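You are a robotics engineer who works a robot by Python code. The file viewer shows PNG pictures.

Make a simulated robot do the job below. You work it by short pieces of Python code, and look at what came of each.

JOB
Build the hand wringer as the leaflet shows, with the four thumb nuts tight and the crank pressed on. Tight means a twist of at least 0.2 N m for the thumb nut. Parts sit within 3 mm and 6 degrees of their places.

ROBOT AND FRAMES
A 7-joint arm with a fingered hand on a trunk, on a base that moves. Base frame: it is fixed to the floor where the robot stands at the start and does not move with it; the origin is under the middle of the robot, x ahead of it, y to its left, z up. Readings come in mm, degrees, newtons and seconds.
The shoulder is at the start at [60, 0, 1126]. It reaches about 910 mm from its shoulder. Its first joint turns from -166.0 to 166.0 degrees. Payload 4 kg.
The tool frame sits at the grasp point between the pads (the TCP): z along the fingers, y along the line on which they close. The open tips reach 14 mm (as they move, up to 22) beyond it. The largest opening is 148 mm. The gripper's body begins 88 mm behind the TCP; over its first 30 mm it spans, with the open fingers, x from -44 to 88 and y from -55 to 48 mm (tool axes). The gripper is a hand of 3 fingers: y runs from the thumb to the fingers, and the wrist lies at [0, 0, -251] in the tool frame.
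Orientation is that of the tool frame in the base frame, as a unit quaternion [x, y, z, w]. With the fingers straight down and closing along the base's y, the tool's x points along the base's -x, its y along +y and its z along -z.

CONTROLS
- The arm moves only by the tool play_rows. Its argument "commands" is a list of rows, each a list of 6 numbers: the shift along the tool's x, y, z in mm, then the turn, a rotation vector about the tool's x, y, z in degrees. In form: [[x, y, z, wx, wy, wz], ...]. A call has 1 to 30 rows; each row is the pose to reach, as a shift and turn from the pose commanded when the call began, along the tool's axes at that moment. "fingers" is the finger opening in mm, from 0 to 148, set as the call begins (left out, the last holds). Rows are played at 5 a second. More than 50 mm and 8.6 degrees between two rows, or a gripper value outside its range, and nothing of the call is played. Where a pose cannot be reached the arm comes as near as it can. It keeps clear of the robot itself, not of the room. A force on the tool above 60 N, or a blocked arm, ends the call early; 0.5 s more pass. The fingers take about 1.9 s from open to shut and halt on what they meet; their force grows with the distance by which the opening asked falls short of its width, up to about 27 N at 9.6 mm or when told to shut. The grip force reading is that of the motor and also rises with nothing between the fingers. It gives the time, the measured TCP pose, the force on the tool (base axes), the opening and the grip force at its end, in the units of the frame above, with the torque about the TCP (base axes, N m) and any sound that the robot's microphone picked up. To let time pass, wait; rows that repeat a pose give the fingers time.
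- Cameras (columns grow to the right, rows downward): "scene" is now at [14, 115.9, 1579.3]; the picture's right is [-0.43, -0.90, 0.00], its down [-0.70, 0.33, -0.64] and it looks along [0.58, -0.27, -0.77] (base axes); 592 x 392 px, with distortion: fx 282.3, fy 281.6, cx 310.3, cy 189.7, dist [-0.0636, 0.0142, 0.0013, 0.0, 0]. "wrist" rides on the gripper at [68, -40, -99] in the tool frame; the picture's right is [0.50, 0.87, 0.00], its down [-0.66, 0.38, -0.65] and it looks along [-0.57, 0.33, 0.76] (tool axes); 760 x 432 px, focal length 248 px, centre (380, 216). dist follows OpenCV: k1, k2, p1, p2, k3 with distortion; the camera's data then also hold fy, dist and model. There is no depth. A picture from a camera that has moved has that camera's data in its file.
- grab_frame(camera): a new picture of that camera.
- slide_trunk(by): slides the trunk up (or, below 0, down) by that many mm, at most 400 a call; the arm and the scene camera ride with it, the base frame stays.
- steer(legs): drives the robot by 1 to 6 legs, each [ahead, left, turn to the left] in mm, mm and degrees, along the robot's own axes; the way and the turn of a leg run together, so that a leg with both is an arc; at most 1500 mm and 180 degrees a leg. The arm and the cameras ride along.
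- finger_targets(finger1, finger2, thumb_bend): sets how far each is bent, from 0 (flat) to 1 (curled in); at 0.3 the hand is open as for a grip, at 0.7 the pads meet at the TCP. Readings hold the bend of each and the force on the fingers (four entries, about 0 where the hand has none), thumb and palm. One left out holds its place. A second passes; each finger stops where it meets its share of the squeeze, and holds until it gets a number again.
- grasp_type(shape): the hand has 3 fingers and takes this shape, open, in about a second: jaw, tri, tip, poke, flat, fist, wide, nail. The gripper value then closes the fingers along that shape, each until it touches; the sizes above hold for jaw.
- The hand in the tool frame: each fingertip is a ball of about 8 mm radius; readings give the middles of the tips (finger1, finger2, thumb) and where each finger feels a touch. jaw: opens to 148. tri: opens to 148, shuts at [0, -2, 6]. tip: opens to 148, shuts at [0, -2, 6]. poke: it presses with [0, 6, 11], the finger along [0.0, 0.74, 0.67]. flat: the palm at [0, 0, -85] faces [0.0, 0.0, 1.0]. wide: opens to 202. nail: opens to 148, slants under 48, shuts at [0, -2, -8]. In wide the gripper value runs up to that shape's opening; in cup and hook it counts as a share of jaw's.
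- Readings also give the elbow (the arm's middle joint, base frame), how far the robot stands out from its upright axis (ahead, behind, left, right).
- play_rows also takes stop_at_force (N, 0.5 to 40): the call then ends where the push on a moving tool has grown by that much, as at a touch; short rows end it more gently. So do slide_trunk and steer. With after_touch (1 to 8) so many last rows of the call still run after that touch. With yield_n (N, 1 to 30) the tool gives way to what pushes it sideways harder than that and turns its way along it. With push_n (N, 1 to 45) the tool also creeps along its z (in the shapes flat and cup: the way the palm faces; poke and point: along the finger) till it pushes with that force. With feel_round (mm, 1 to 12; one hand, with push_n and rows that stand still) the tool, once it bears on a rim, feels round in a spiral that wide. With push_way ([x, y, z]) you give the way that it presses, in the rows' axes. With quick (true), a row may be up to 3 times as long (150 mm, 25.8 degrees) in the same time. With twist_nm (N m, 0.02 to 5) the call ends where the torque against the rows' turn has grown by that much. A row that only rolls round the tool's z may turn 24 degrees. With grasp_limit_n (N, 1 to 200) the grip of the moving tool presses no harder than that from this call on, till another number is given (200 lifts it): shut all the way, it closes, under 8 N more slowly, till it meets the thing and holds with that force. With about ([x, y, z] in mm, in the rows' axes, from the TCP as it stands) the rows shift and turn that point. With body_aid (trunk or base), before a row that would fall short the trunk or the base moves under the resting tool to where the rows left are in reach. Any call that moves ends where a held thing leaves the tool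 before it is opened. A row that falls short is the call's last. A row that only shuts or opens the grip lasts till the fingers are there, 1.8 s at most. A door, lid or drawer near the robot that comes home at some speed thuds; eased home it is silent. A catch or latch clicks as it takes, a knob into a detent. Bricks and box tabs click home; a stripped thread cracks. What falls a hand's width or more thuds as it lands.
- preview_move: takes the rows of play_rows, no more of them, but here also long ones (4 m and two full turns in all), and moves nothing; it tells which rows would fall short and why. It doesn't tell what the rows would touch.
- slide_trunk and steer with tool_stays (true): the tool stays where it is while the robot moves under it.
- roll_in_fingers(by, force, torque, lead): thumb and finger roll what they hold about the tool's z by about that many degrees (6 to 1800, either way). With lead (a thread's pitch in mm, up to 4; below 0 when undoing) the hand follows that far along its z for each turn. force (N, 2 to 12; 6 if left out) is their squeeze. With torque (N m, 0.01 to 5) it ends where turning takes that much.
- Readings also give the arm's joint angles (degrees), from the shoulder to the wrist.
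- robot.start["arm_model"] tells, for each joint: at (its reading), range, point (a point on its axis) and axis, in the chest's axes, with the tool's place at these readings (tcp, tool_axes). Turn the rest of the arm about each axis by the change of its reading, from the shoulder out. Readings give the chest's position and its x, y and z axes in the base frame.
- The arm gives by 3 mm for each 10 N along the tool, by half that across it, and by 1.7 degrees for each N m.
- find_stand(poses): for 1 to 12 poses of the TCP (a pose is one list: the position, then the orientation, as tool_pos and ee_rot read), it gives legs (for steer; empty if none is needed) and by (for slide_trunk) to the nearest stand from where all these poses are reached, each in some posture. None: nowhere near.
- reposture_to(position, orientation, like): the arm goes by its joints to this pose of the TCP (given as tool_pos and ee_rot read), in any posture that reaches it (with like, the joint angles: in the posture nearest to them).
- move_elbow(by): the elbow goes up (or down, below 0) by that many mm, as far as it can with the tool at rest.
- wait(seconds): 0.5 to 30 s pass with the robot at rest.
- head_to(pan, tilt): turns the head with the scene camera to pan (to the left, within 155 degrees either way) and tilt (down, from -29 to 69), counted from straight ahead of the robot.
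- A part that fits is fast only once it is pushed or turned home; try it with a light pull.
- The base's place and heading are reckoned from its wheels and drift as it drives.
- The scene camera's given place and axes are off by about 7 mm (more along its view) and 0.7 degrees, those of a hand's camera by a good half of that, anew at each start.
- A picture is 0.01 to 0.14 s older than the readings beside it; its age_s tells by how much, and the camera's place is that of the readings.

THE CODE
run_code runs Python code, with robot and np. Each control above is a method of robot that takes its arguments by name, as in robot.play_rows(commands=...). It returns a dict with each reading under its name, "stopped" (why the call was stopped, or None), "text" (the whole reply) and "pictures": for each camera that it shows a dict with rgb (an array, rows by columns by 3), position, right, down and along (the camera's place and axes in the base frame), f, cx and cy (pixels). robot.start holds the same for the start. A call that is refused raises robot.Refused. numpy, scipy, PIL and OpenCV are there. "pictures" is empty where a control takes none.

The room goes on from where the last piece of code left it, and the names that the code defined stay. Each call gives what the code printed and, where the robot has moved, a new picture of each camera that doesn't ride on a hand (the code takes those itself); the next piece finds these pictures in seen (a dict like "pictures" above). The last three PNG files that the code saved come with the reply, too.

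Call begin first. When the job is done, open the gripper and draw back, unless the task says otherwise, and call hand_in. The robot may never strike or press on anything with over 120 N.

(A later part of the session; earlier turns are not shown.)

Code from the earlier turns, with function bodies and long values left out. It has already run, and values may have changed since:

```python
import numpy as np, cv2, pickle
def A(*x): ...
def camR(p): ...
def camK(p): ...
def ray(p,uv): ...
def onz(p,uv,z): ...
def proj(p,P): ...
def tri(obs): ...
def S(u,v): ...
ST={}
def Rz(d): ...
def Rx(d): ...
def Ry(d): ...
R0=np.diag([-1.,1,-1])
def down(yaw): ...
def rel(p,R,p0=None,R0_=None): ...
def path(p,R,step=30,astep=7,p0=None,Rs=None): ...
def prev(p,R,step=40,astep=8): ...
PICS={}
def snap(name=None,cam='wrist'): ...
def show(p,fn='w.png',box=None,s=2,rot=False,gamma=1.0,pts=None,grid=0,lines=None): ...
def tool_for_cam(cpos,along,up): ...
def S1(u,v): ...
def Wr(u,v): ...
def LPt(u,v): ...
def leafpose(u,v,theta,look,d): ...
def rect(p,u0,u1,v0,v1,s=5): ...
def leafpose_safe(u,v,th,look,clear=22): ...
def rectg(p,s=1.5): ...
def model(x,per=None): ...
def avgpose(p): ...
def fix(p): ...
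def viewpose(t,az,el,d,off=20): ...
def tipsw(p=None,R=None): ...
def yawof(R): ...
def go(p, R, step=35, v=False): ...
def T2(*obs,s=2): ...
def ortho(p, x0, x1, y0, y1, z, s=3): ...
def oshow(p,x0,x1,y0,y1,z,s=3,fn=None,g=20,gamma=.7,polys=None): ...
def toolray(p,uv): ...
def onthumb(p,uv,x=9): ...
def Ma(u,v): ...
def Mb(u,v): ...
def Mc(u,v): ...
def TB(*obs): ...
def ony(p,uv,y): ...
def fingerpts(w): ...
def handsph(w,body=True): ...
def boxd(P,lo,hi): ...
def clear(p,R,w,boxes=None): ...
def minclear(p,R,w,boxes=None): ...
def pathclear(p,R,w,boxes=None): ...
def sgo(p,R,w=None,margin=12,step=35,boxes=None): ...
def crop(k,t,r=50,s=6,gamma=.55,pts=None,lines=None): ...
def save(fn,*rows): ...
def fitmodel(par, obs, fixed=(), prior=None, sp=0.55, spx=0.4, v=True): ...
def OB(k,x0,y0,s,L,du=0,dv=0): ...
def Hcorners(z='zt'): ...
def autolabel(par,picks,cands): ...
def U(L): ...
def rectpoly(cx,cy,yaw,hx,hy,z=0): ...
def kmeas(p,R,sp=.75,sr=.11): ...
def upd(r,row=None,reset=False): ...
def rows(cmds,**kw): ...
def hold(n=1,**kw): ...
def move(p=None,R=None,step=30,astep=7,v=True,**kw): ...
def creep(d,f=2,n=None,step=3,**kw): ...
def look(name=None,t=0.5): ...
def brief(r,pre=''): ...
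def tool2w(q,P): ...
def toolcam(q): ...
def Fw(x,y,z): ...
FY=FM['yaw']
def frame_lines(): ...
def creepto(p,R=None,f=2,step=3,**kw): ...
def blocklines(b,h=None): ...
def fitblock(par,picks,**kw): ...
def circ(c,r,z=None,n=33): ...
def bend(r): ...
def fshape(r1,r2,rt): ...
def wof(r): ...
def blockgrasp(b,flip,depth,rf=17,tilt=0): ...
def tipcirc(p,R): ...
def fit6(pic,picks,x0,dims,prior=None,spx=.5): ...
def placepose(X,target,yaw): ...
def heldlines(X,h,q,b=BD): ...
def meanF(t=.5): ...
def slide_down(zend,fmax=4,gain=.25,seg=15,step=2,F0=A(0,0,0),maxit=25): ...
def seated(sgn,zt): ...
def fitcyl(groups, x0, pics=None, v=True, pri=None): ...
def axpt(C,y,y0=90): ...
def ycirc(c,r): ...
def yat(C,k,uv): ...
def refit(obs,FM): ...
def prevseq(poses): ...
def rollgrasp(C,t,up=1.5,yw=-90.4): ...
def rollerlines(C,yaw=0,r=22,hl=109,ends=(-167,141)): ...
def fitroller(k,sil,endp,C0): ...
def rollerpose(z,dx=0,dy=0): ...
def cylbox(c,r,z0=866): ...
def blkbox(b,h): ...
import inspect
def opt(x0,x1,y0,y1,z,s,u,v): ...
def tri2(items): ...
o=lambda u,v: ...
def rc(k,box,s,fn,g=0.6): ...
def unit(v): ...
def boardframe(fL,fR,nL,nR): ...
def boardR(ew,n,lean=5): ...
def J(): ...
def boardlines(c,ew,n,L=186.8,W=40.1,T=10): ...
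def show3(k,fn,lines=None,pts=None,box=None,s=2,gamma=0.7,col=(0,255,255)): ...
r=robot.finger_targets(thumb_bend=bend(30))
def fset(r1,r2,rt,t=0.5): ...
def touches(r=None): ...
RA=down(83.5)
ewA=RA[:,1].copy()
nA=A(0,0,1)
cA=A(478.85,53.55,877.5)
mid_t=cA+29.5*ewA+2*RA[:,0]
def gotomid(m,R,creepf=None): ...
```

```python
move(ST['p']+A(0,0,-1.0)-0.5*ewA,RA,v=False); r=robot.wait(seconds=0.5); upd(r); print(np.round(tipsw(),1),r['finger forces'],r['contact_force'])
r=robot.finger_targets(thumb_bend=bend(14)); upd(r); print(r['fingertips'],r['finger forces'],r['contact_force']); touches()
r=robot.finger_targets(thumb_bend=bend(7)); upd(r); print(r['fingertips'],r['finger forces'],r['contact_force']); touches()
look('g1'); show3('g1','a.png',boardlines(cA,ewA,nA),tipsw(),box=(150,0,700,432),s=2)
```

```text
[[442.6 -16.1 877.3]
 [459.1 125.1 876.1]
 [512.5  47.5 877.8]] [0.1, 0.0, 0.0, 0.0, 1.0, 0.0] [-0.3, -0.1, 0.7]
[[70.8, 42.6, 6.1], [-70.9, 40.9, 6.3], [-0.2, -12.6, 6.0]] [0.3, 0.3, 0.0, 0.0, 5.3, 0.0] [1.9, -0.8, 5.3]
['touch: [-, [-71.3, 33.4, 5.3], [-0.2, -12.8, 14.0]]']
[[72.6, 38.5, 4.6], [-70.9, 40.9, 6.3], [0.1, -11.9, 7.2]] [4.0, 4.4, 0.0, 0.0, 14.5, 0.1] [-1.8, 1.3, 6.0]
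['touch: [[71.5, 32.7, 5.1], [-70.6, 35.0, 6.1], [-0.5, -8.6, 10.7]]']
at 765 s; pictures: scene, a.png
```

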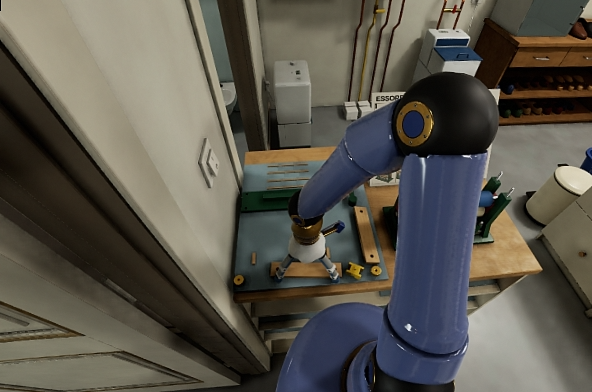

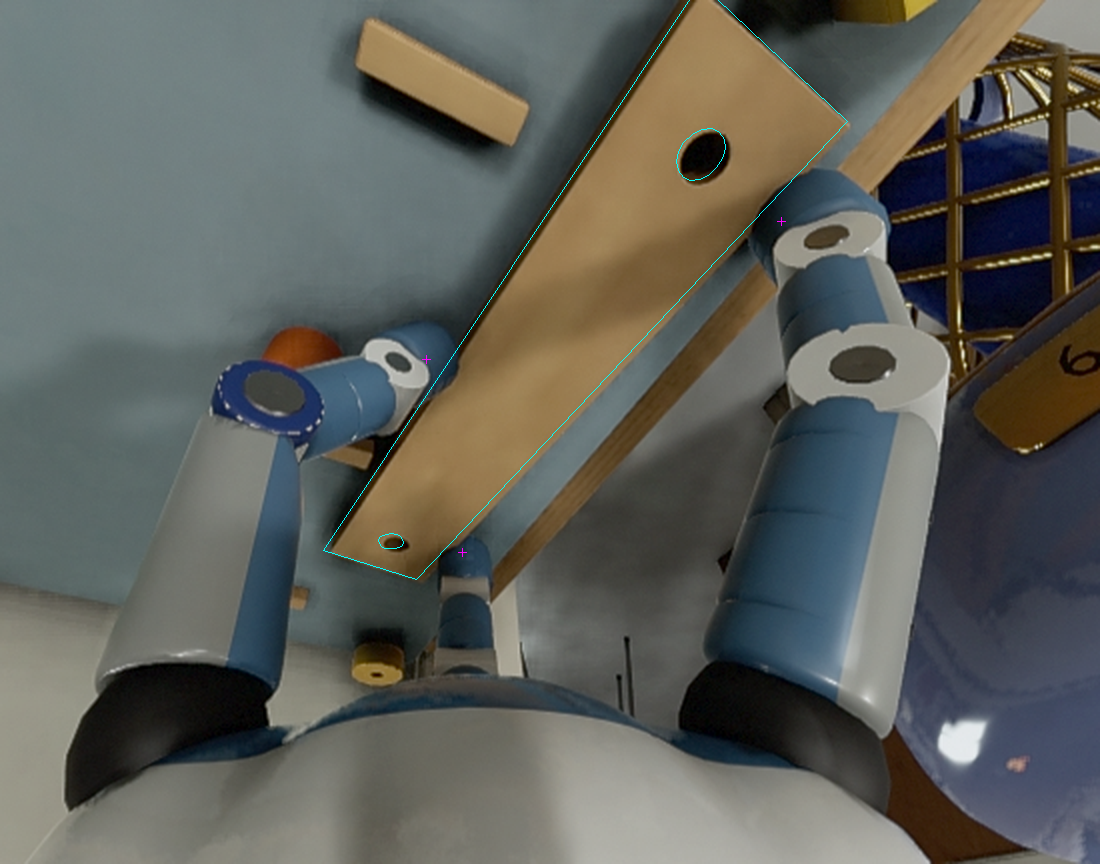

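```python
for dz in (1.5,2.5,8):
    move(ST['p']+A(0,0,dz),RA,step=2,v=False); r=ST['r']; print(r['stopped'],r['fingertips'],r['finger forces'],r['contact_force']); touches()
    if r['stopped']: break
look('g2'); show3('g2','a.png',None,None,box=(150,0,700,432),s=2)
```

```text
None [[72.9, 37.9, 6.2], [-71.1, 40.4, 6.3], [-0.5, -13.5, 6.0]] [2.9, 3.6, 0.0, 0.1, 9.1, 0.0] [0.0, -0.7, 3.7]
['touch: [[73.0, 31.9, 5.1], [-71.3, 33.8, 6.2], [-0.2, -8.1, 9.5]]']
None [[71.7, 39.3, 6.2], [-71.1, 40.4, 6.3], [0.2, -14.7, 7.5]] [1.2, 1.5, 0.0, 0.0, 2.7, 0.1] [-0.5, 0.1, -0.4]
['touch: [[72.7, 32.3, 6.0], [-70.9, 33.1, 6.0], [-0.1, -6.8, 6.8]]']
stopped in row 4: the held thing left the tool; the commanded pose is now the measured one [[70.8, 40.2, 6.3], [-70.7, 40.5, 6.1], [0.0, -7.1, 6.2]] [0.0, 0.0, 0.0, 0.0, 0.0, 0.0] [0.4, 0.1, 0.3]
[]
at 768 s; pictures: scene, a.png
```

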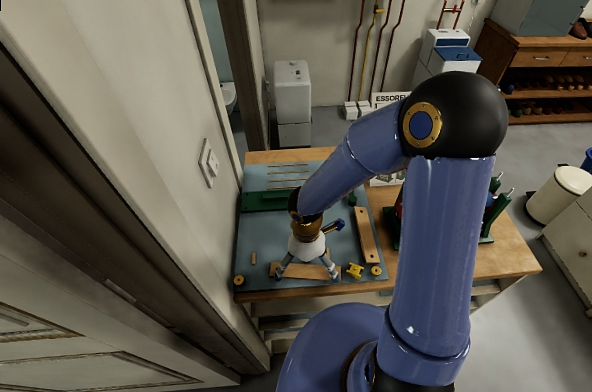

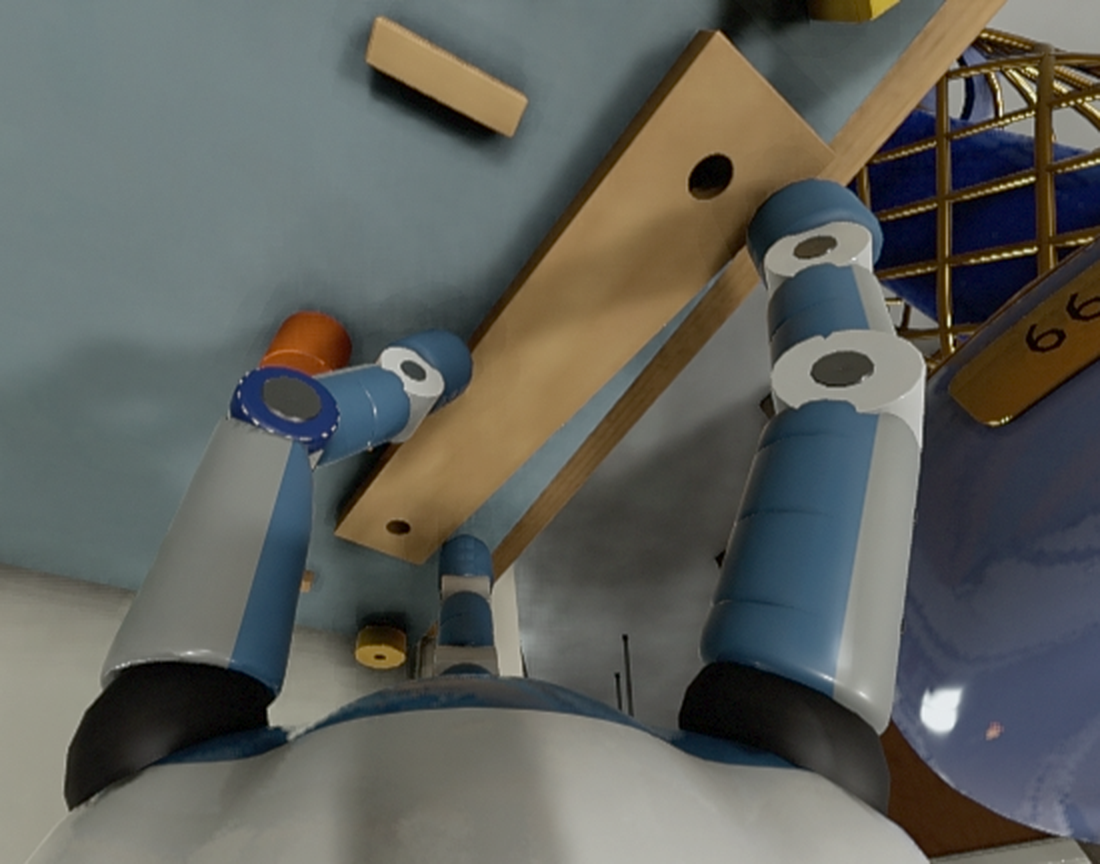

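```python
move(ST['p']+A(0,0,60),RA,v=False); fset(82,82,40); look('g3')
oshow(PICS['g3'],410,550,-70,170,877.5,5,'a.png',g=10)
oshow(PICS['g3'],400,470,-30,130,866,7,'b.png',g=10)
```

```text
tips [[70.7, 40.6, 5.7], [-70.7, 40.5, 6.1], [-0.8, -38.6, 5.1]] F [0.1, 0.0, 0.1, 0.0, 0.0, 0.1] [0.1, -0.6, -0.2]
at 771 s; pictures: scene, a.png, b.png
```

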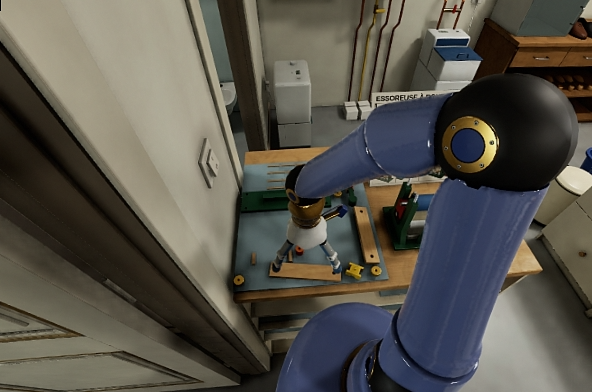

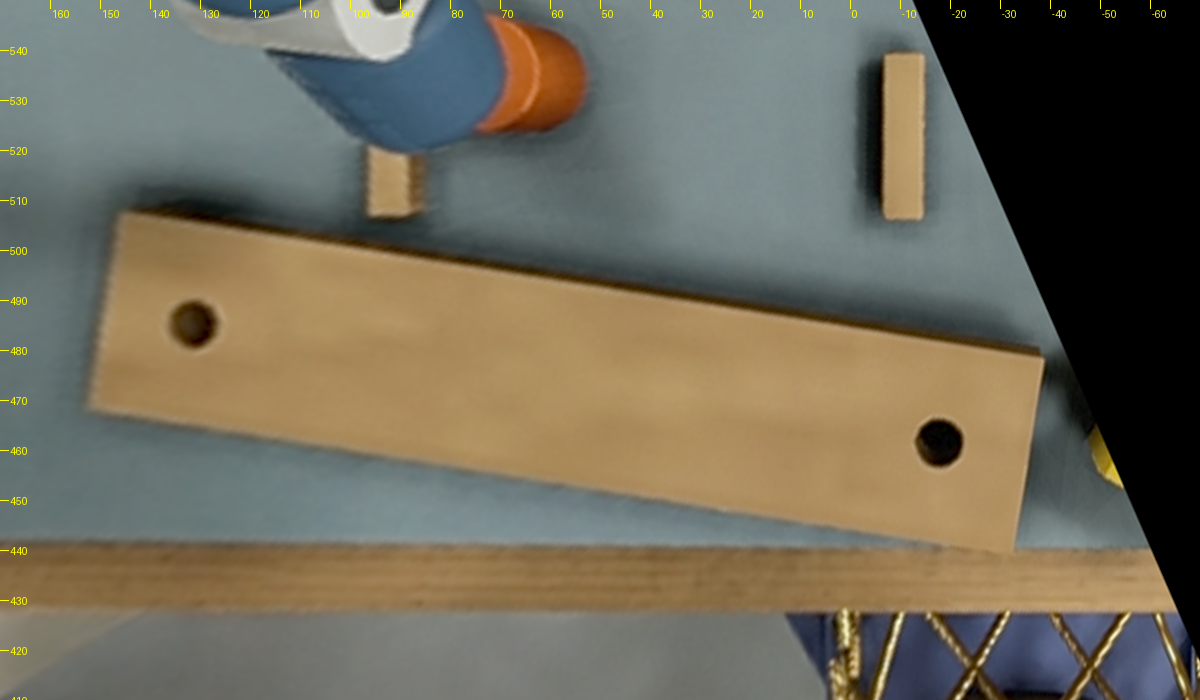

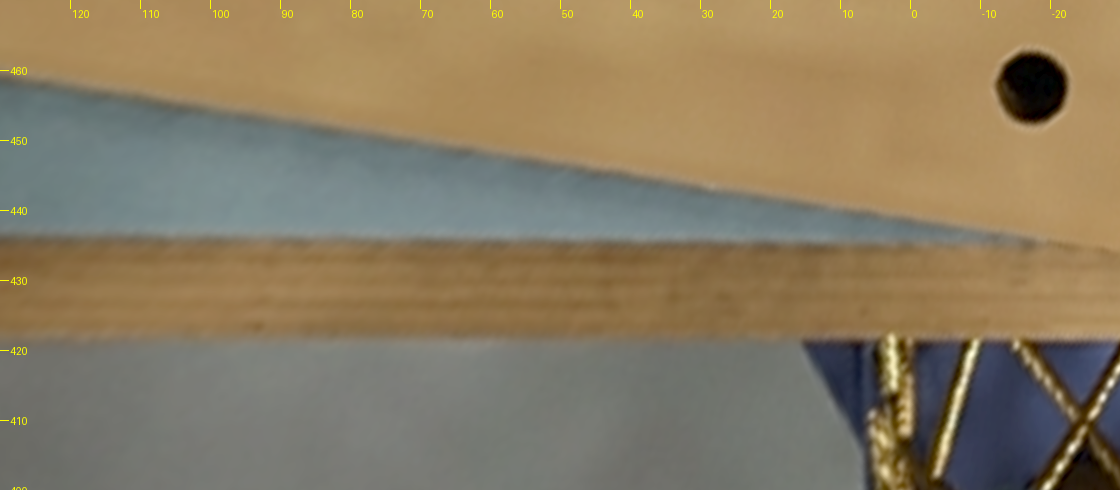

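```python
def tiltR(R,ax=0,ay=0): return R@Rx(ax)@Ry(ay)
RA=tiltR(down(90),3.5); print(RA[:,2],RA[:,1])
if RA[2,1]>0: RA=tiltR(down(90),-3.5)
print(RA[:,1])
fset(82,82,34.5)
gotomid(A(430,57.5,900),RA); J()
look('g1'); show3('g1','a.png',None,tipsw()-A(0,0,24),box=(150,0,700,432),s=2)
```

```text
[ 0.06 -0.   -1.  ] [-1.    0.   -0.06]
[-1.    0.   -0.06]
tips [[70.7, 40.6, 5.7], [-70.7, 40.5, 6.1], [-0.3, -34.1, 4.4]] F [0.1, 0.0, 0.0, 0.0, 0.1, 0.0] [0.0, 0.4, 0.3]
None 
 [[429.8 -13.  900.2]
 [429.8 128.4 899.7]
 [504.3  58.1 905.9]] [0.1, 0.0, 0.1, 0.0, 0.0, 0.0] [0.4, -0.8, -0.5]
joints [  13.   20.   42.  141.  -37.   26. -119.] turn [360.0, -80.0] elbow [ 342.  -77. 1432.]
at 774 s; pictures: scene, a.png
```

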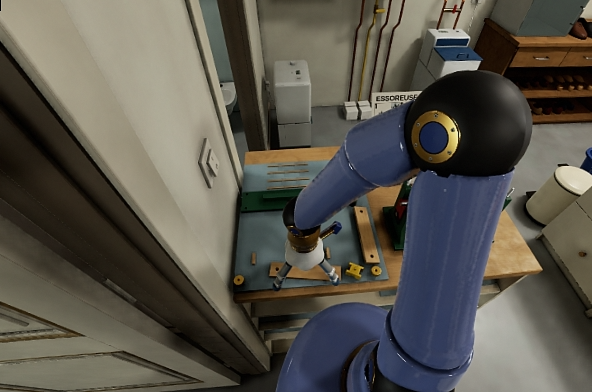

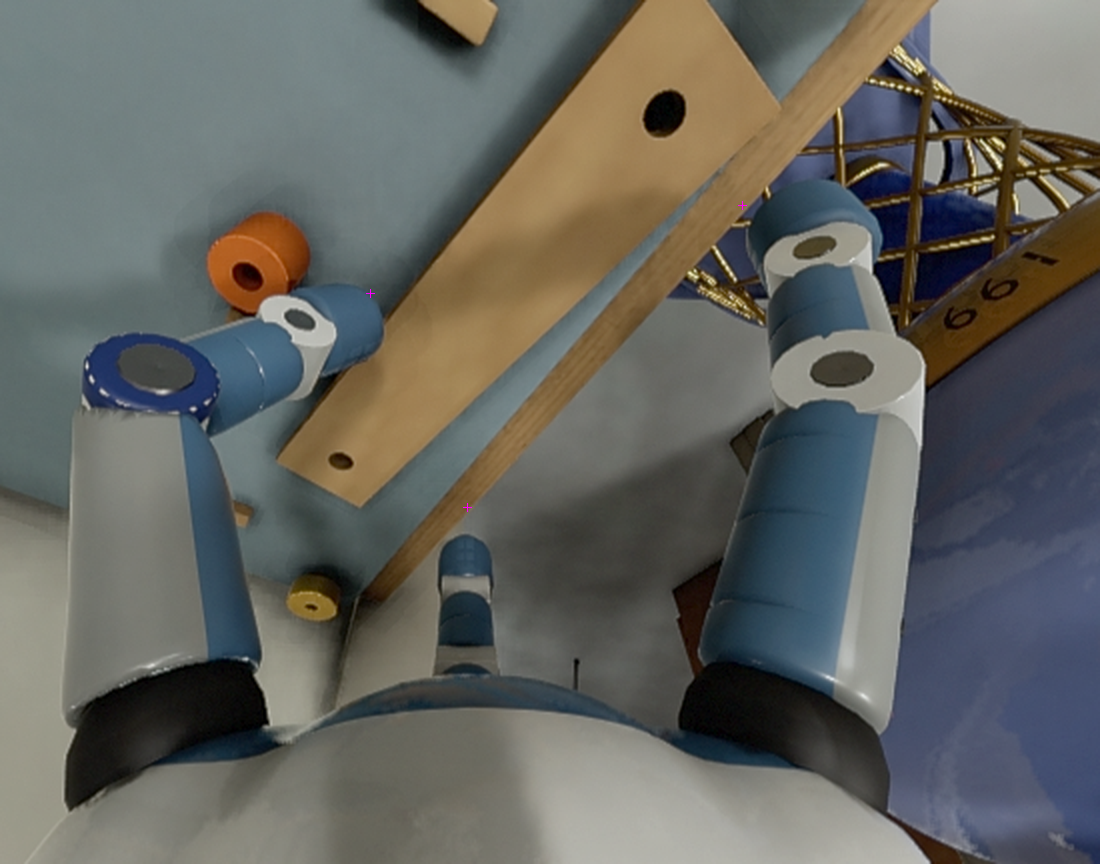

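```python
gotomid(A(430,57.5,871),RA,3); touches()
r=robot.wait(seconds=0.5); upd(r); print(np.round(tipsw(),1),r['finger forces'],r['contact_force']); touches()
```

```text
stopped in row 15: the force on the tool changed by as much as was asked; the commanded pose now lies on the row's line, as far along as the tool got 
 [[431.4 -14.5 873.2]
 [430.5 129.2 872.9]
 [504.4  56.9 877.9]] [1.5, 0.0, 0.0, 0.1, 0.1, 0.0] [-0.5, -0.3, 0.9]
['touch: [[71.5, 36.8, 9.6], -, -]']
[[431.7 -14.  870.8]
 [430.7 128.6 871.6]
 [505.3  57.8 877.7]] [2.2, 0.0, 0.1, 0.1, 0.0, 0.1] [-1.7, -0.2, 1.9]
['touch: [[71.6, 36.2, 10.6], -, -]']
at 778 s; pictures: scene
```

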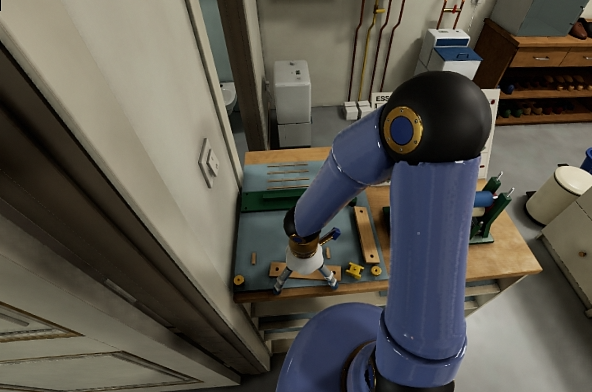

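```python
def nom(r1,r2,rt):
    return np.array([ST['p']+ST['R']@A(.866*r1,.5*r1,6),ST['p']+ST['R']@A(-.866*r2,.5*r2,6),ST['p']+ST['R']@A(0,-rt,6)])
print(nom(82,82,34),nom(82,82,15)[2])
dz=877.8-nom(82,82,15)[2][2]; print(dz)
move(ST['p']+A(0,0,min(dz,2.0)),RA,v=False)
r=robot.finger_targets(thumb_bend=bend(24)); upd(r); print(r['fingertips'],r['finger forces'],r['contact_force']); touches()
if dz>2: move(ST['p']+A(0,0,dz-2),RA,v=False)
r=robot.finger_targets(thumb_bend=bend(16)); upd(r); print(r['fingertips'],r['finger forces'],r['contact_force']); touches()
print(nom(82,82,15))
look('g1'); show3('g1','a.png',None,None,box=(150,0,700,432),s=2)
```

```text
[[430.74 -13.98 872.22]
 [430.54 128.04 872.01]
 [505.5   57.14 876.68]] [486.54  57.11 875.52]
2.2768006725311807
[[72.5, 39.3, 4.6], [-71.6, 40.9, 6.4], [-0.1, -24.5, 6.3]] [0.5, 0.0, 0.0, 0.0, 0.3, 0.0] [-0.2, 0.4, 1.3]
['touch: [[72.7, 35.5, 10.5], -, [-0.6, -25.7, 14.8]]']
[[70.4, 39.6, 6.5], [-71.1, 39.3, 5.9], [0.7, -18.6, 3.0]] [2.0, 1.3, 0.1, 0.1, 0.0, 0.1] [-3.7, 0.4, 0.7]
['touch: [[69.7, 34.4, 12.4], [-70.8, 34.1, 11.2], -]']
[[431.45 -13.63 872.57]
 [431.05 128.4  872.56]
 [487.14  57.54 876.04]]
at 783 s; pictures: scene, a.png
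```

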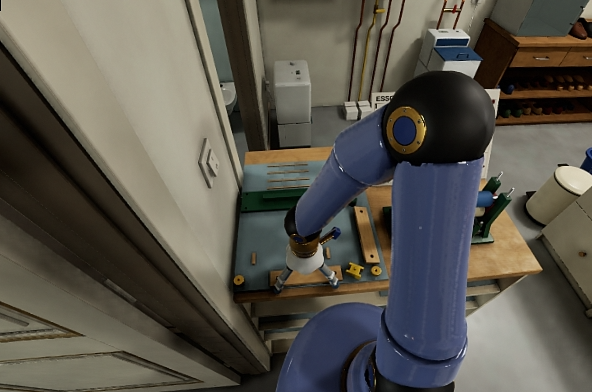

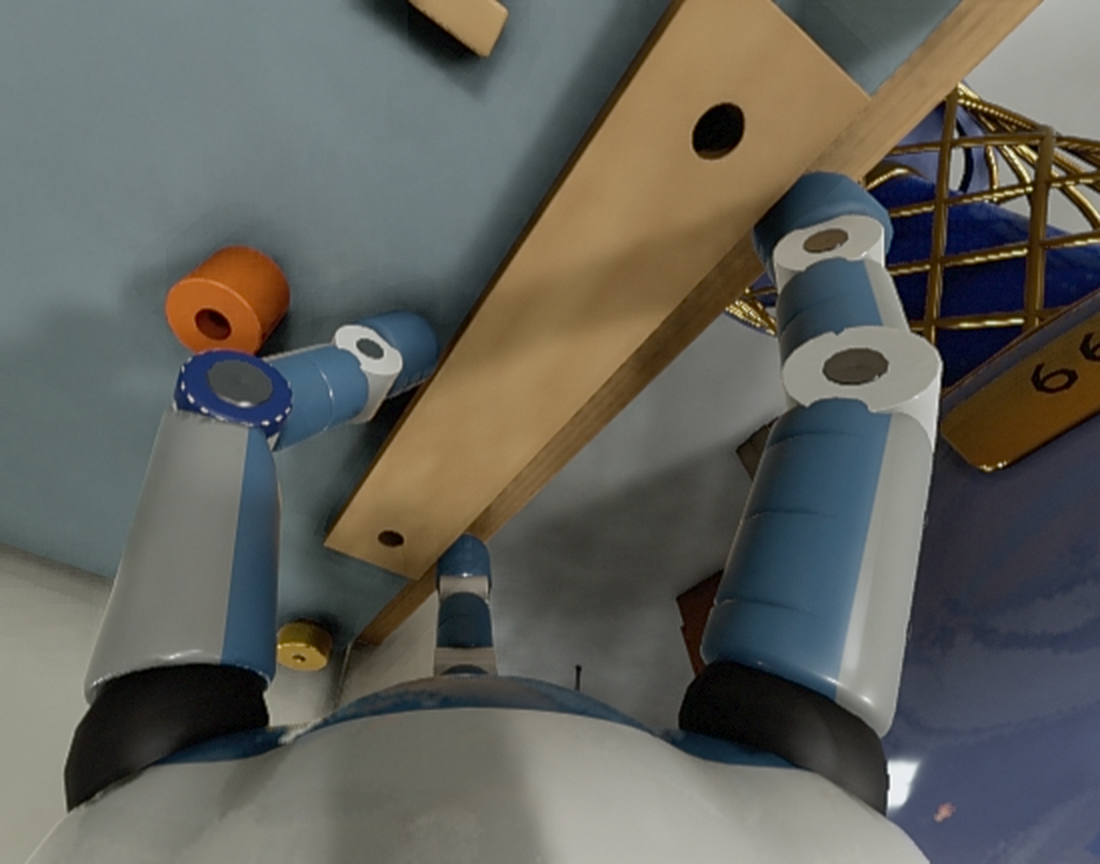

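```python
def rd(r): print(r['stopped'],np.round(r['tool_pos'],1),r['fingertips'],r['finger forces'],r['contact_force']); touches(r)
r=robot.wait(seconds=0.5); upd(r); rd(r)
move(ST['p']+A(0,0,1.2),RA,v=False); rd(ST['r'])
r=robot.finger_targets(thumb_bend=bend(6)); upd(r); rd(r)
r=robot.wait(seconds=0.5); upd(r); rd(r)
```

```text
None [471.7  56.6 882.1] [[70.9, 40.8, 6.0], [-71.8, 40.4, 4.0], [-0.1, -13.6, 2.1]] [2.3, 1.0, 0.1, 0.0, 1.8, 0.0] [-1.7, 0.5, 1.5]
['touch: [[71.8, 35.1, 6.3], [-71.1, 34.5, 1.7], [0.5, -6.4, 2.5]]']
None [471.3  56.4 883.3] [[70.6, 43.3, 6.4], [-70.1, 44.7, 6.1], [-0.1, -18.1, 6.0]] [0.0, 0.1, 0.0, 0.1, 0.3, 0.0] [0.7, -0.8, 0.2]
[]
None [471.   56.4 883.4] [[72.4, 42.5, 5.4], [-70.3, 43.6, 4.9], [0.5, -6.9, 5.9]] [7.6, 8.6, 0.1, 0.0, 15.9, 0.0] [-0.4, 0.2, 0.5]
['touch: [[70.5, 36.7, 3.9], [-70.9, 38.5, 4.7], [-0.9, -3.2, 6.5]]']
None [471.   56.4 883.6] [[71.1, 43.0, 5.7], [-71.3, 41.9, 4.9], [0.3, -7.5, 5.6]] [7.9, 8.6, 0.0, 0.1, 16.0, 0.0] [-0.7, 0.6, -0.1]
['touch: [[70.7, 37.1, 4.2], [-70.7, 36.7, 3.3], [-0.5, -2.9, 5.7]]']
at 786 s; pictures: scene
```

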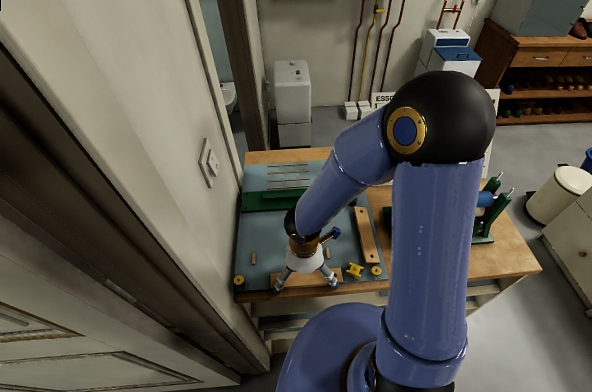

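```python
for dz in (4,12,40):
    move(ST['p']+A(0,0,dz),RA,step=5 if dz<20 else 10,v=False); r=ST['r']; rd(r)
    if r['stopped']: break
look('g2'); show3('g2','a.png',None,None,box=(280,0,600,320),s=4)
```

```text
None [471.2  58.1 886.9] [[70.6, 42.0, 6.1], [-71.3, 41.9, 4.9], [0.3, -7.5, 5.6]] [7.5, 8.5, 0.0, 0.0, 16.0, 0.0] [0.6, -0.7, 0.0]
['touch: [[70.6, 37.0, 3.9], [-70.5, 36.4, 3.8], [-0.3, -4.3, 6.0]]']
None [471.4  56.2 898.8] [[70.6, 42.0, 6.1], [-71.3, 41.9, 4.9], [0.3, -7.5, 5.6]] [7.5, 8.4, 0.1, 0.1, 15.9, 0.0] [-0.1, 0.3, -0.5]
['touch: [[70.9, 36.8, 3.6], [-70.1, 35.5, 3.2], [0.6, -4.2, 5.4]]']
None [472.   56.4 939.5] [[70.6, 42.0, 6.1], [-71.3, 41.9, 4.9], [0.3, -7.5, 5.6]] [7.5, 8.4, 0.0, 0.1, 15.9, 0.0] [-0.3, -0.3, -0.6]
['touch: [[71.5, 35.6, 4.1], [-70.9, 35.7, 4.0], [0.4, -3.7, 5.7]]']
at 789 s; pictures: scene, a.png
```

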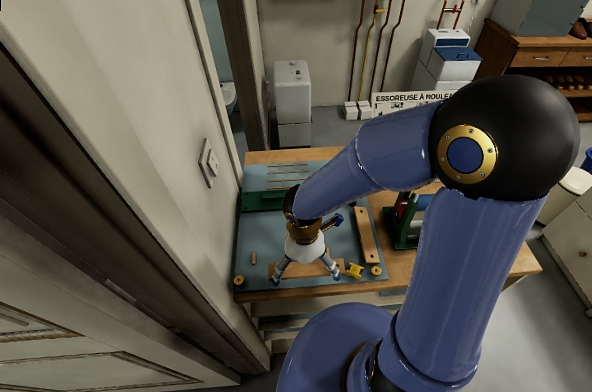

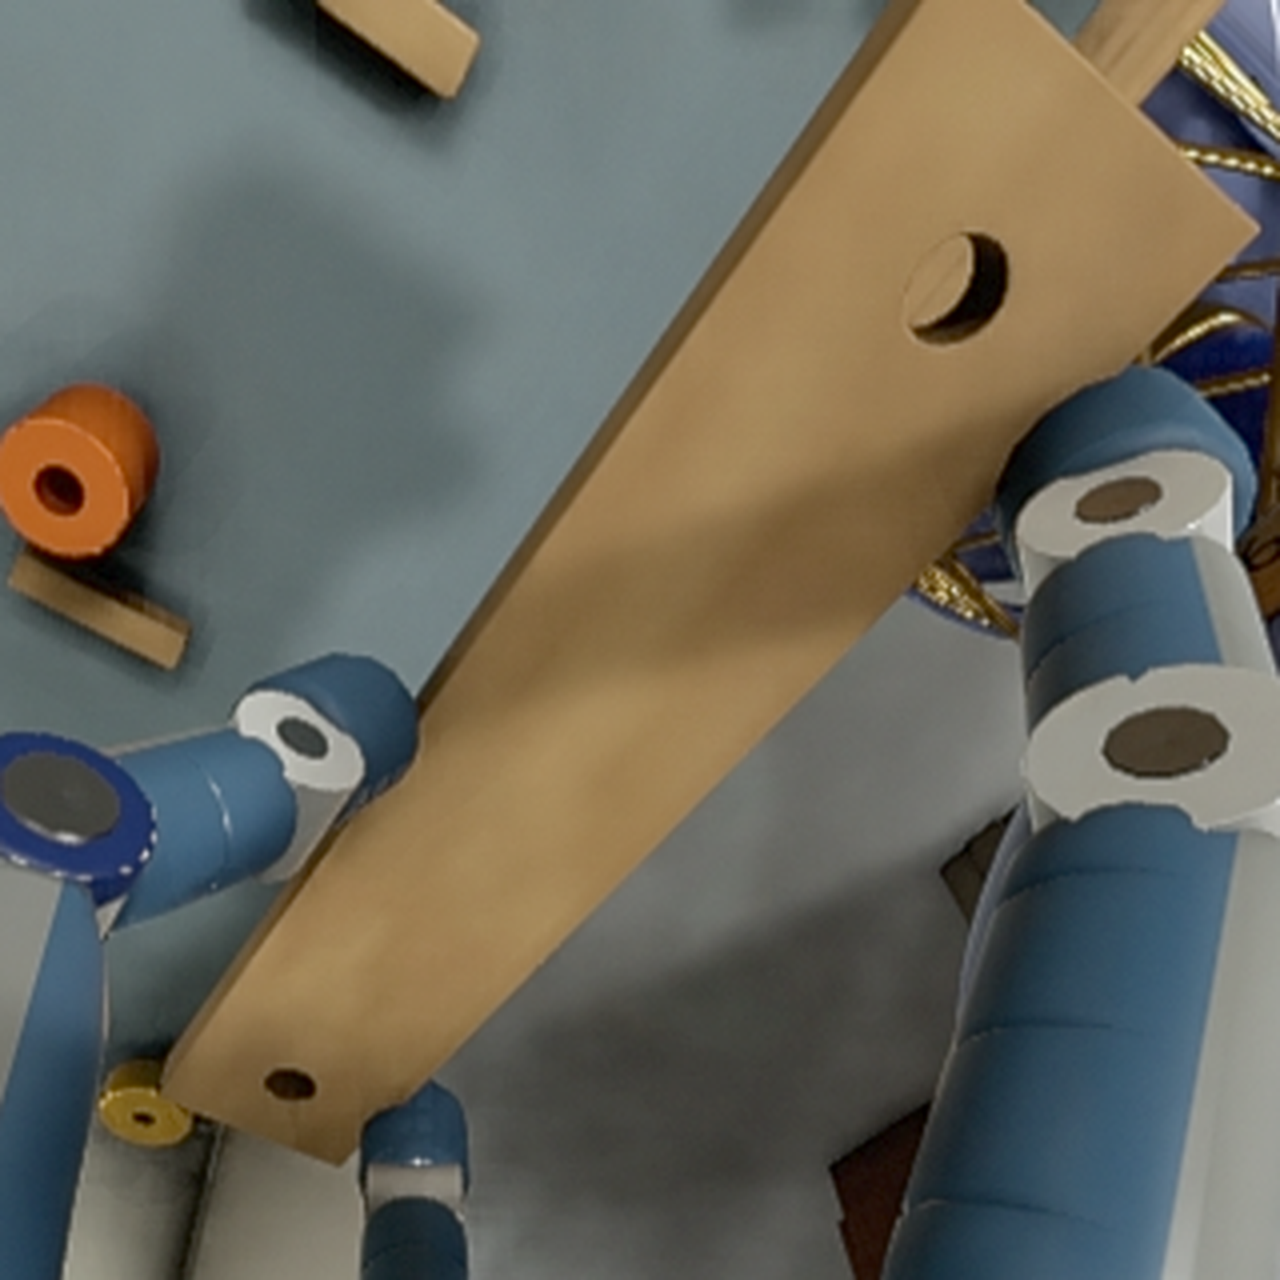

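```python
from scipy.optimize import least_squares
from scipy.spatial.transform import Rotation as Rot
def px(x0,y0,s,u,v): return A(x0+(u+0.5)/s-0.5, y0+(v+0.5)/s-0.5)
def fitrigid(cam,x0,y0,s,P,Ls,X0,prior=None):
    # P: [(model pt,(u,v))], Ls: [(a,b,(u,v))]; X=(t, rotvec deg)
    def T(X,q): return X[:3]+Rot.from_rotvec(np.radians(X[3:6])).as_matrix()@A(*q)
    def res(X):
        o=[]
        for q,uv in P: o+=list(proj(cam,T(X,q))-px(x0,y0,s,*uv))
        for a,b,uv in Ls:
            pa,pb=proj(cam,T(X,a)),proj(cam,T(X,b)); d=unit(pb-pa); e=px(x0,y0,s,*uv)-pa; o.append(d[0]*e[1]-d[1]*e[0])
        if prior is not None: o+=list((X-X0)*prior)
        return np.array(o)
    so=least_squares(res,np.array(X0,float)); print('X',so.x,'\nres',so.fun)
    try: print('sd',np.sqrt(np.diag(np.linalg.inv(so.jac.T@so.jac)))*0.4)
    except: pass
    return so.x
def XR(X): return Rot.from_rotvec(np.radians(X[3:6])).as_matrix()
L2,W2=93.4,20.0
cam=toolcam(PICS['g2'])
P=[((75,0,0),(956,288)),((-75,0,0),(290,1084)),((L2,W2,0),(1259,229)),((-L2,-W2,0),(162,1087)),((-L2,W2,0),(343,1165))]
Ls=[((L2,-W2,0),(L2,W2,0),(1027,0)),((-L2,-W2,0),(L2,-W2,0),(922,0)),((-L2,-W2,0),(L2,-W2,0),(500,598)),((-L2,W2,0),(L2,W2,0),(915,590)),((-L2,W2,0),(L2,W2,0),(600,905)),((-L2,-W2,10),(L2,-W2,10),(882,0))]
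XB=fitrigid(cam,280,0,4,P,Ls,A(0,16,0,0,0,0))
def boardmodel(X):
    R=XR(X); return boardlines(X[:3],R[:,1],-R[:,2],W=40)
show3(cam,'a.png',boardmodel(XB),None,box=(280,0,600,320),s=4)
```

```text
X [ -2.53  16.58  -5.36   0.09 179.65   8.29] 
res [-0.78  0.99  0.94 -0.94  1.17 -0.9  -0.78  0.96 -0.34  0.25 -0.32  0.61 -0.48  1.56  0.45 -1.46]
sd [0.11 0.13 0.22 0.14 0.21 0.76]
at 789 s; pictures: a.png
```

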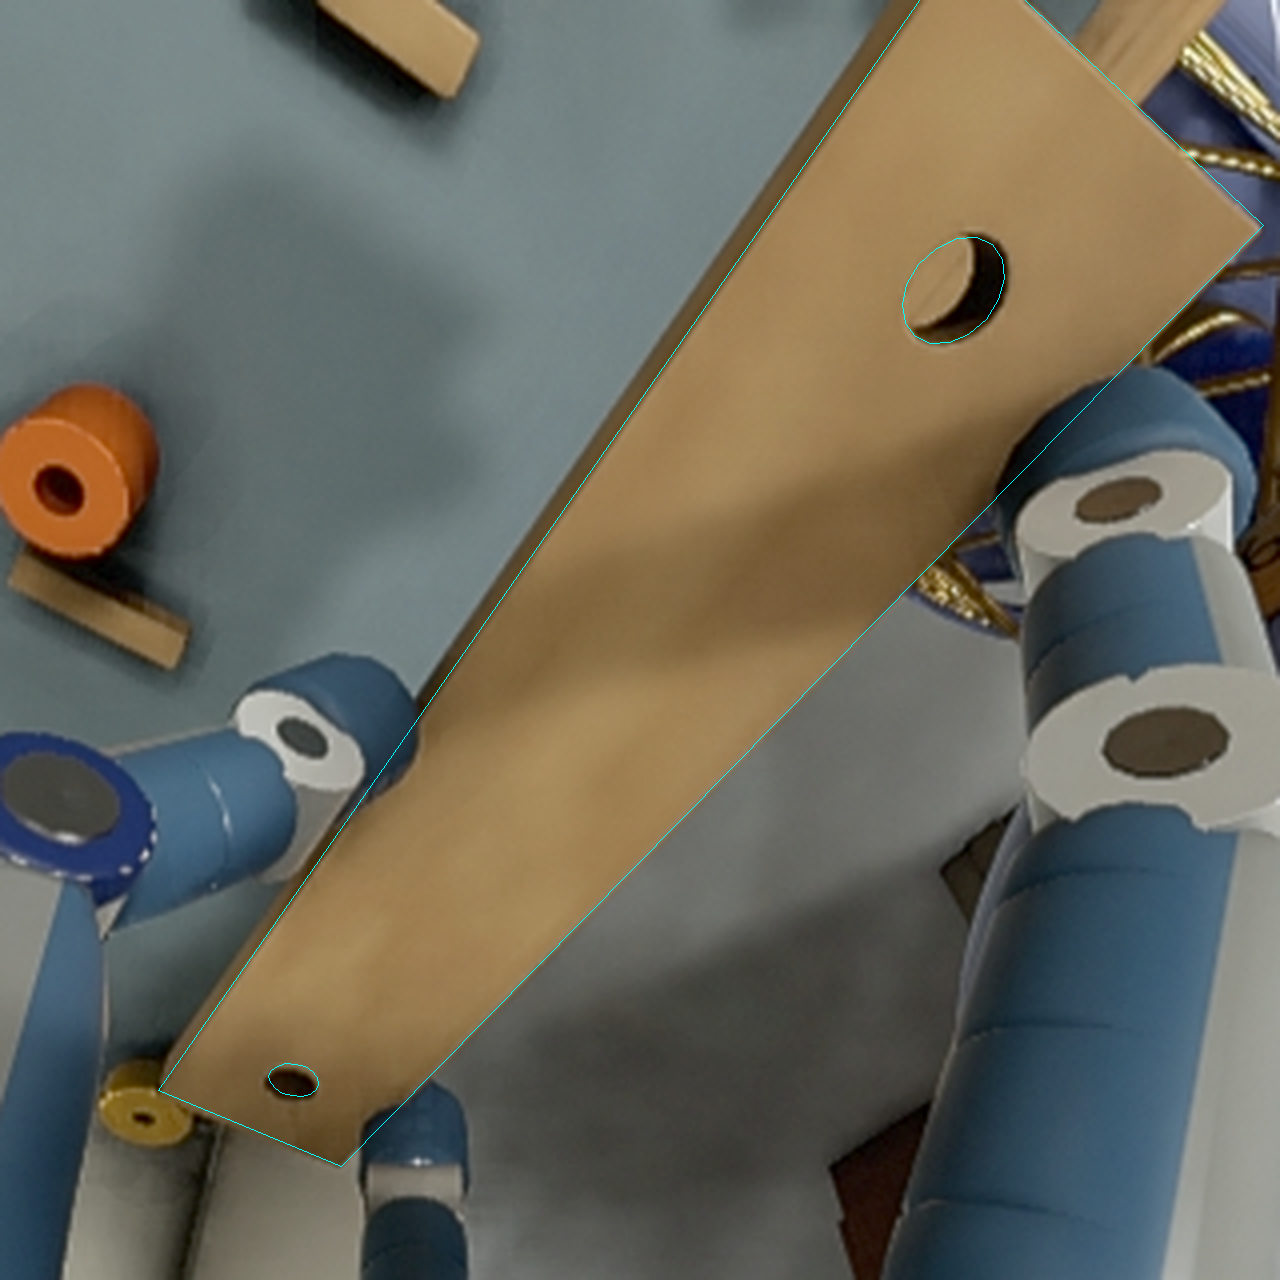

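```python
L2=92.8
P=[((-75,0,0),(956,288)),((75,0,0),(290,1084)),((-L2,W2,0),(1259,229)),((L2,-W2,0),(162,1087)),((L2,W2,0),(343,1165))]
Ls=[((-L2,-W2,0),(-L2,W2,0),(1027,0)),((-L2,-W2,0),(L2,-W2,0),(922,0)),((-L2,-W2,0),(L2,-W2,0),(505,600)),((-L2,W2,0),(L2,W2,0),(915,585)),((-L2,W2,0),(L2,W2,0),(600,905)),((-L2,-W2,-10),(L2,-W2,-10),(882,0))]
XB=fitrigid(cam,280,0,4,P,Ls,A(0,16,-4,4,0,0))
print(R0)
def held2w(X,q,p=None,R=None):
    p=ST['p'] if p is None else p; R=ST['R'] if R is None else R
    return p+R@R0.T@(X[:3]+XR(X)@A(*q))
def poseFor(X,Pw,Rw):
    R=Rw@XR(X).T@R0; return Pw-R@R0.T@X[:3],R
print(held2w(XB,(0,0,0)),held2w(XB,(75,0,0)),held2w(XB,(0,20,0)))
move(A(490,20,1080),RA,step=25,v=False); rd(ST['r'])
for yw in (30,-30,-91):
    move(A(490,-10,1085),down(yw),step=25,astep=6,v=False); rd(ST['r'])
    if ST['r']['stopped']: break
```

```text
X [-2.83 16.35 -4.71  4.22 -0.03  0.01] 
res [ 0.13  0.28  0.9  -0.66  0.77 -0.37 -0.74  1.2   0.1  -0.22 -0.63 -0.47 -0.68 -0.64 -0.44  1.04]
sd [0.11 0.13 0.22 0.48 0.19 0.09]
[[-1.  0.  0.]
 [ 0.  1.  0.]
 [ 0.  0. -1.]]
[455.15  53.81 933.36] [455.26 128.81 933.36] [435.15  53.84 933.6 ]
None [ 491.1   20.  1080.5] [[72.0, 41.9, 5.5], [-71.3, 41.9, 4.9], [0.5, -9.1, 5.9]] [7.4, 8.4, 0.1, 0.1, 15.8, 0.0] [-0.2, -0.2, -1.4]
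['touch: [[71.0, 36.0, 3.2], [-71.4, 35.5, 4.5], [0.0, -3.9, 6.2]]']
None [ 491.5   -9.6 1085. ] [[72.0, 41.9, 5.5], [-71.3, 41.9, 4.9], [0.5, -9.1, 5.9]] [7.5, 8.3, 0.1, 0.1, 16.0, 0.1] [0.7, 0.2, -0.6]
['touch: [[71.7, 36.5, 3.3], [-71.4, 35.9, 3.4], [0.3, -3.7, 6.3]]']
None [ 490.    -9.3 1084.9] [[72.0, 41.9, 5.5], [-71.3, 41.9, 4.9], [0.5, -9.1, 5.9]] [7.6, 8.2, 0.0, 0.1, 15.8, 0.1] [0.0, 0.2, -1.3]
['touch: [[71.6, 36.3, 4.0], [-71.1, 36.0, 3.5], [-0.4, -4.0, 5.8]]']
None [ 489.4  -11.7 1084.8] [[72.0, 41.9, 5.5], [-71.3, 41.9, 4.9], [0.5, -9.1, 5.9]] [7.6, 8.3, 0.0, 0.0, 15.9, 0.0] [0.1, -0.3, -0.3]
['touch: [[71.1, 35.9, 4.1], [-71.3, 35.9, 4.0], [-0.1, -4.3, 6.6]]']
at 799 s; pictures: scene
```

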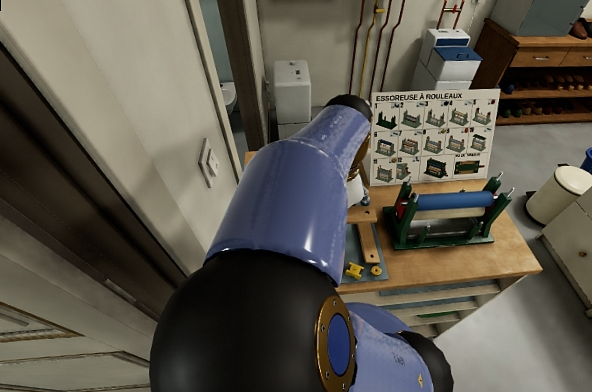

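```python
J()
Rb=Rz(FY-90)@Rx(0.5)   # board frame in world: y toward the rollers
pB,RB=poseFor(XB,Fw(-58,0,955),Rb); print(pB,RB[:,2],yawof(RB))
print(prevseq([(pB+A(-8,0,125),RB),(pB,RB)]))
move(A(495,-200,1088),RB,step=30,v=False); J()
move(pB+A(0,0,125),RB,step=25,v=False); 
move(pB+A(0,0,90),RB,step=15,v=False); rd(ST['r']); J()
look('g3')
def pinlines(sx):
    out=[]
    for sy in (75,-75):
        for z,r_ in ((945,7),(954,4),(957.6,2)):
            out.append([Fw(sx+r_*np.cos(t),sy+r_*np.sin(t),z) for t in np.linspace(0,2*np.pi,17)])
    return out
def heldboard(X,pic=None):
    out=[[held2w(X,(a*L2,b*20,0)) for a,b in [(1,1),(1,-1),(-1,-1),(-1,1),(1,1)]]]
    for s in (1,-1): out.append([held2w(X,(s*75+4.7*np.cos(t),4.7*np.sin(t),0)) for t in np.linspace(0,2*np.pi,17)])
    return out
show3('g3','a.png',pinlines(-58)+frame_lines()+heldboard(XB),None,box=(200,0,620,330),s=3.5)
```

```text
joints [ 77. -31.  69. 126.  30.  69. -22.] turn [230.0, -180.0] elbow [ 196.   93. 1424.]
[ 513.05 -350.99  960.76] [-0.06  0.   -1.  ] -91.0353995642727
every row is in reach
joints [117.  -9.  88. 118.   8.  65. -31.] turn [260.0, -220.0] elbow [ 252.  -38. 1461.]
None [ 516.1 -349.7 1084.2] [[72.0, 41.9, 5.5], [-71.3, 41.9, 4.9], [-0.3, -8.2, 6.1]] [7.6, 8.2, 0.0, 0.0, 15.8, 0.0] [0.1, 0.2, 0.0]
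['touch: [[70.7, 36.3, 4.3], [-70.4, 35.5, 3.8], [0.2, -4.1, 5.6]]']
joints [164. -45.  94.  99.  42.  81. -77.] turn [250.0, -90.0] elbow [ 438.  -35. 1360.]
at 803 s; pictures: scene, a.png
```

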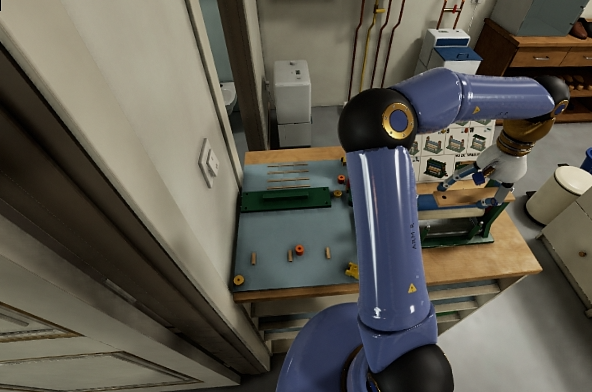

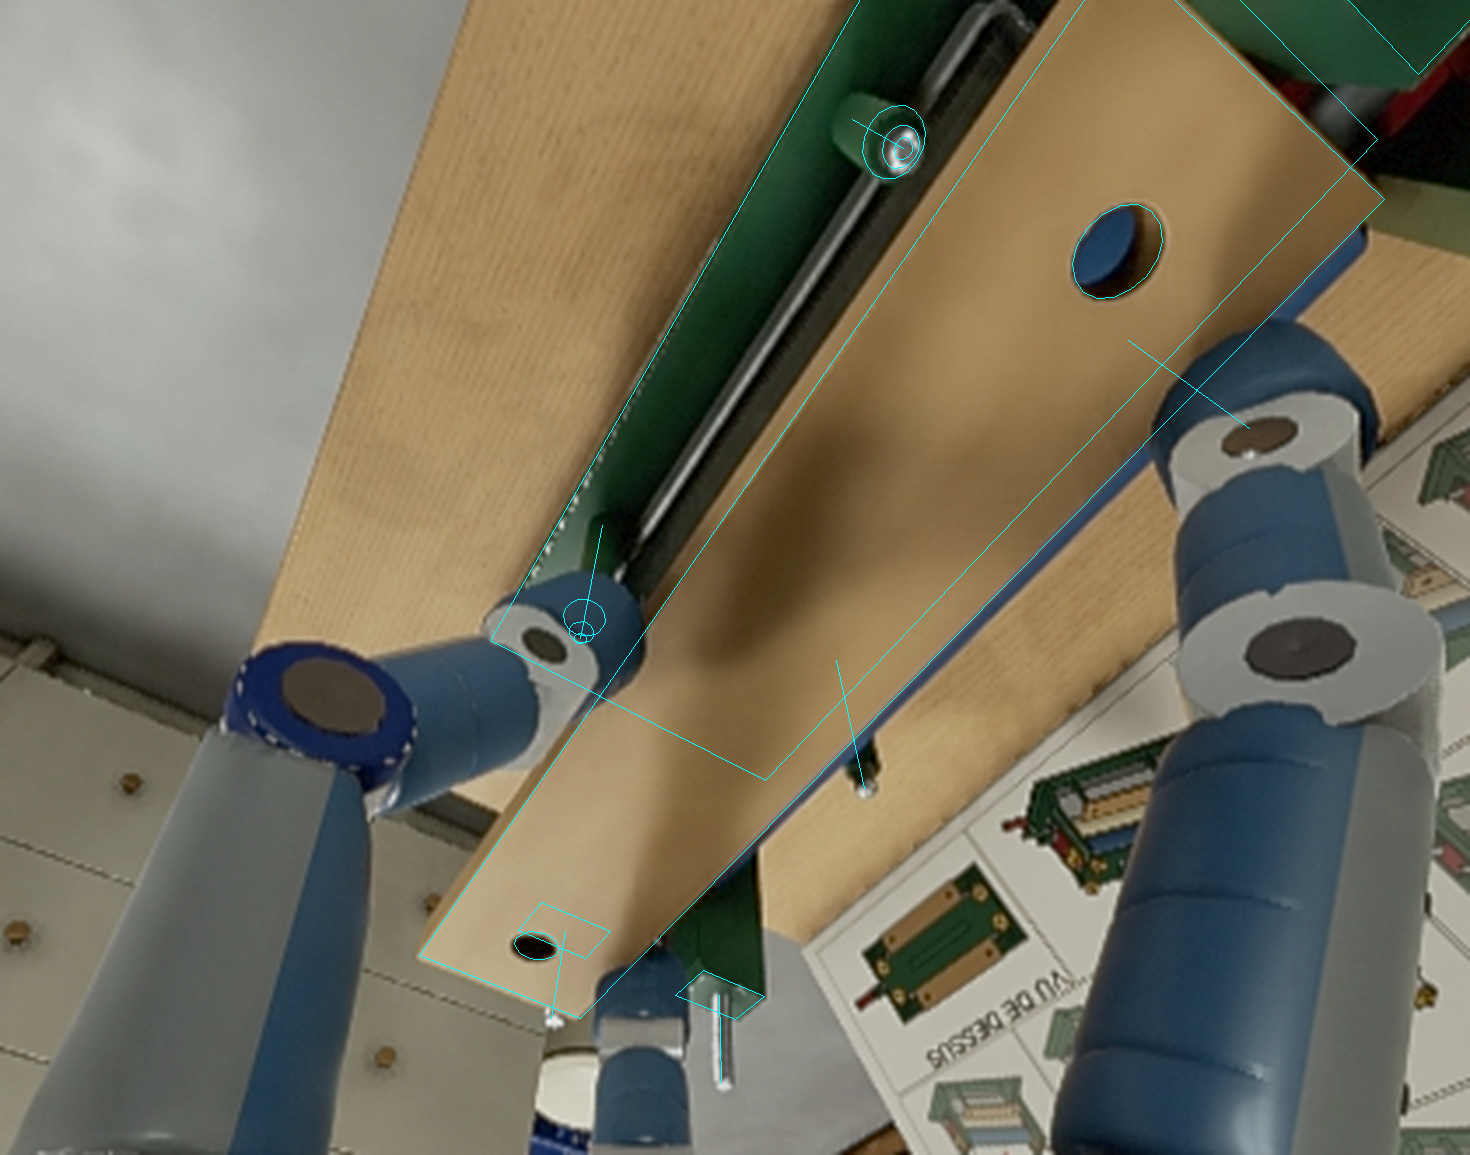

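```python
am=robot.start['arm_model']
print(am if len(str(am))<2500 else str(am)[:2500])
r=robot.move_elbow(by=100); upd(r,reset=True); J(); rd(r); print(r['text'][:300])
```

```text
{'at': [-14.4, -20.23, -49.56, 107.19, -15.29, 86.39, -122.36], 'range': [[-164.0, 164.0], [-84.0, 118.0], [-147.0, 147.0], [2.0, 147.0], [-164.0, 164.0], [-115.0, 115.0], [-172.0, 172.0]], 'point': [[60.0, 0.0, -161.7], [60.0, 0.0, 0.2], [26.2, -8.7, 94.9], [-24.3, -50.4, 324.2], [59.7, -115.0, 352.8], [245.1, -232.5, 339.0], [245.1, -232.5, 269.0]], 'axis': [[0.0, 0.0, -1.0], [-0.2487, 0.9686, 0.0], [-0.3349, -0.086, 0.9383], [0.5304, 0.8058, 0.2632], [0.843, -0.5343, -0.0631], [0.5353, 0.8446, 0.0001], [-0.0001, 0.0002, -1.0]], 'slides': [False, False, False, False, False, False, False], 'tcp': [245.0, -232.4, 88.3], 'tool_axes': [[-1.0, 0.0001, 0.0001], [0.0001, 1.0, 0.0002], [-0.0001, 0.0002, -1.0]]}
Traceback (most recent call last):
  File "code118", line 3, in <module>
    r=robot.move_elbow(by=100); upd(r,reset=True); J(); rd(r); print(r['text'][:300])
                                                   ~^^
  File "code98", line 2, in J
    r=ST['r']; print('joints',np.round(r['joint angles'],0),'turn',r["joints allow a turn about the tool's z of"],'elbow',np.round(r['elbow']))
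                                                                   ~^^^^^^^^^^^^^^^^^^^^^^^^^^^^^^^^^^^^^^^^^^^^^
KeyError: "joints allow a turn about the tool's z of"
at 804 s; pictures: scene
```

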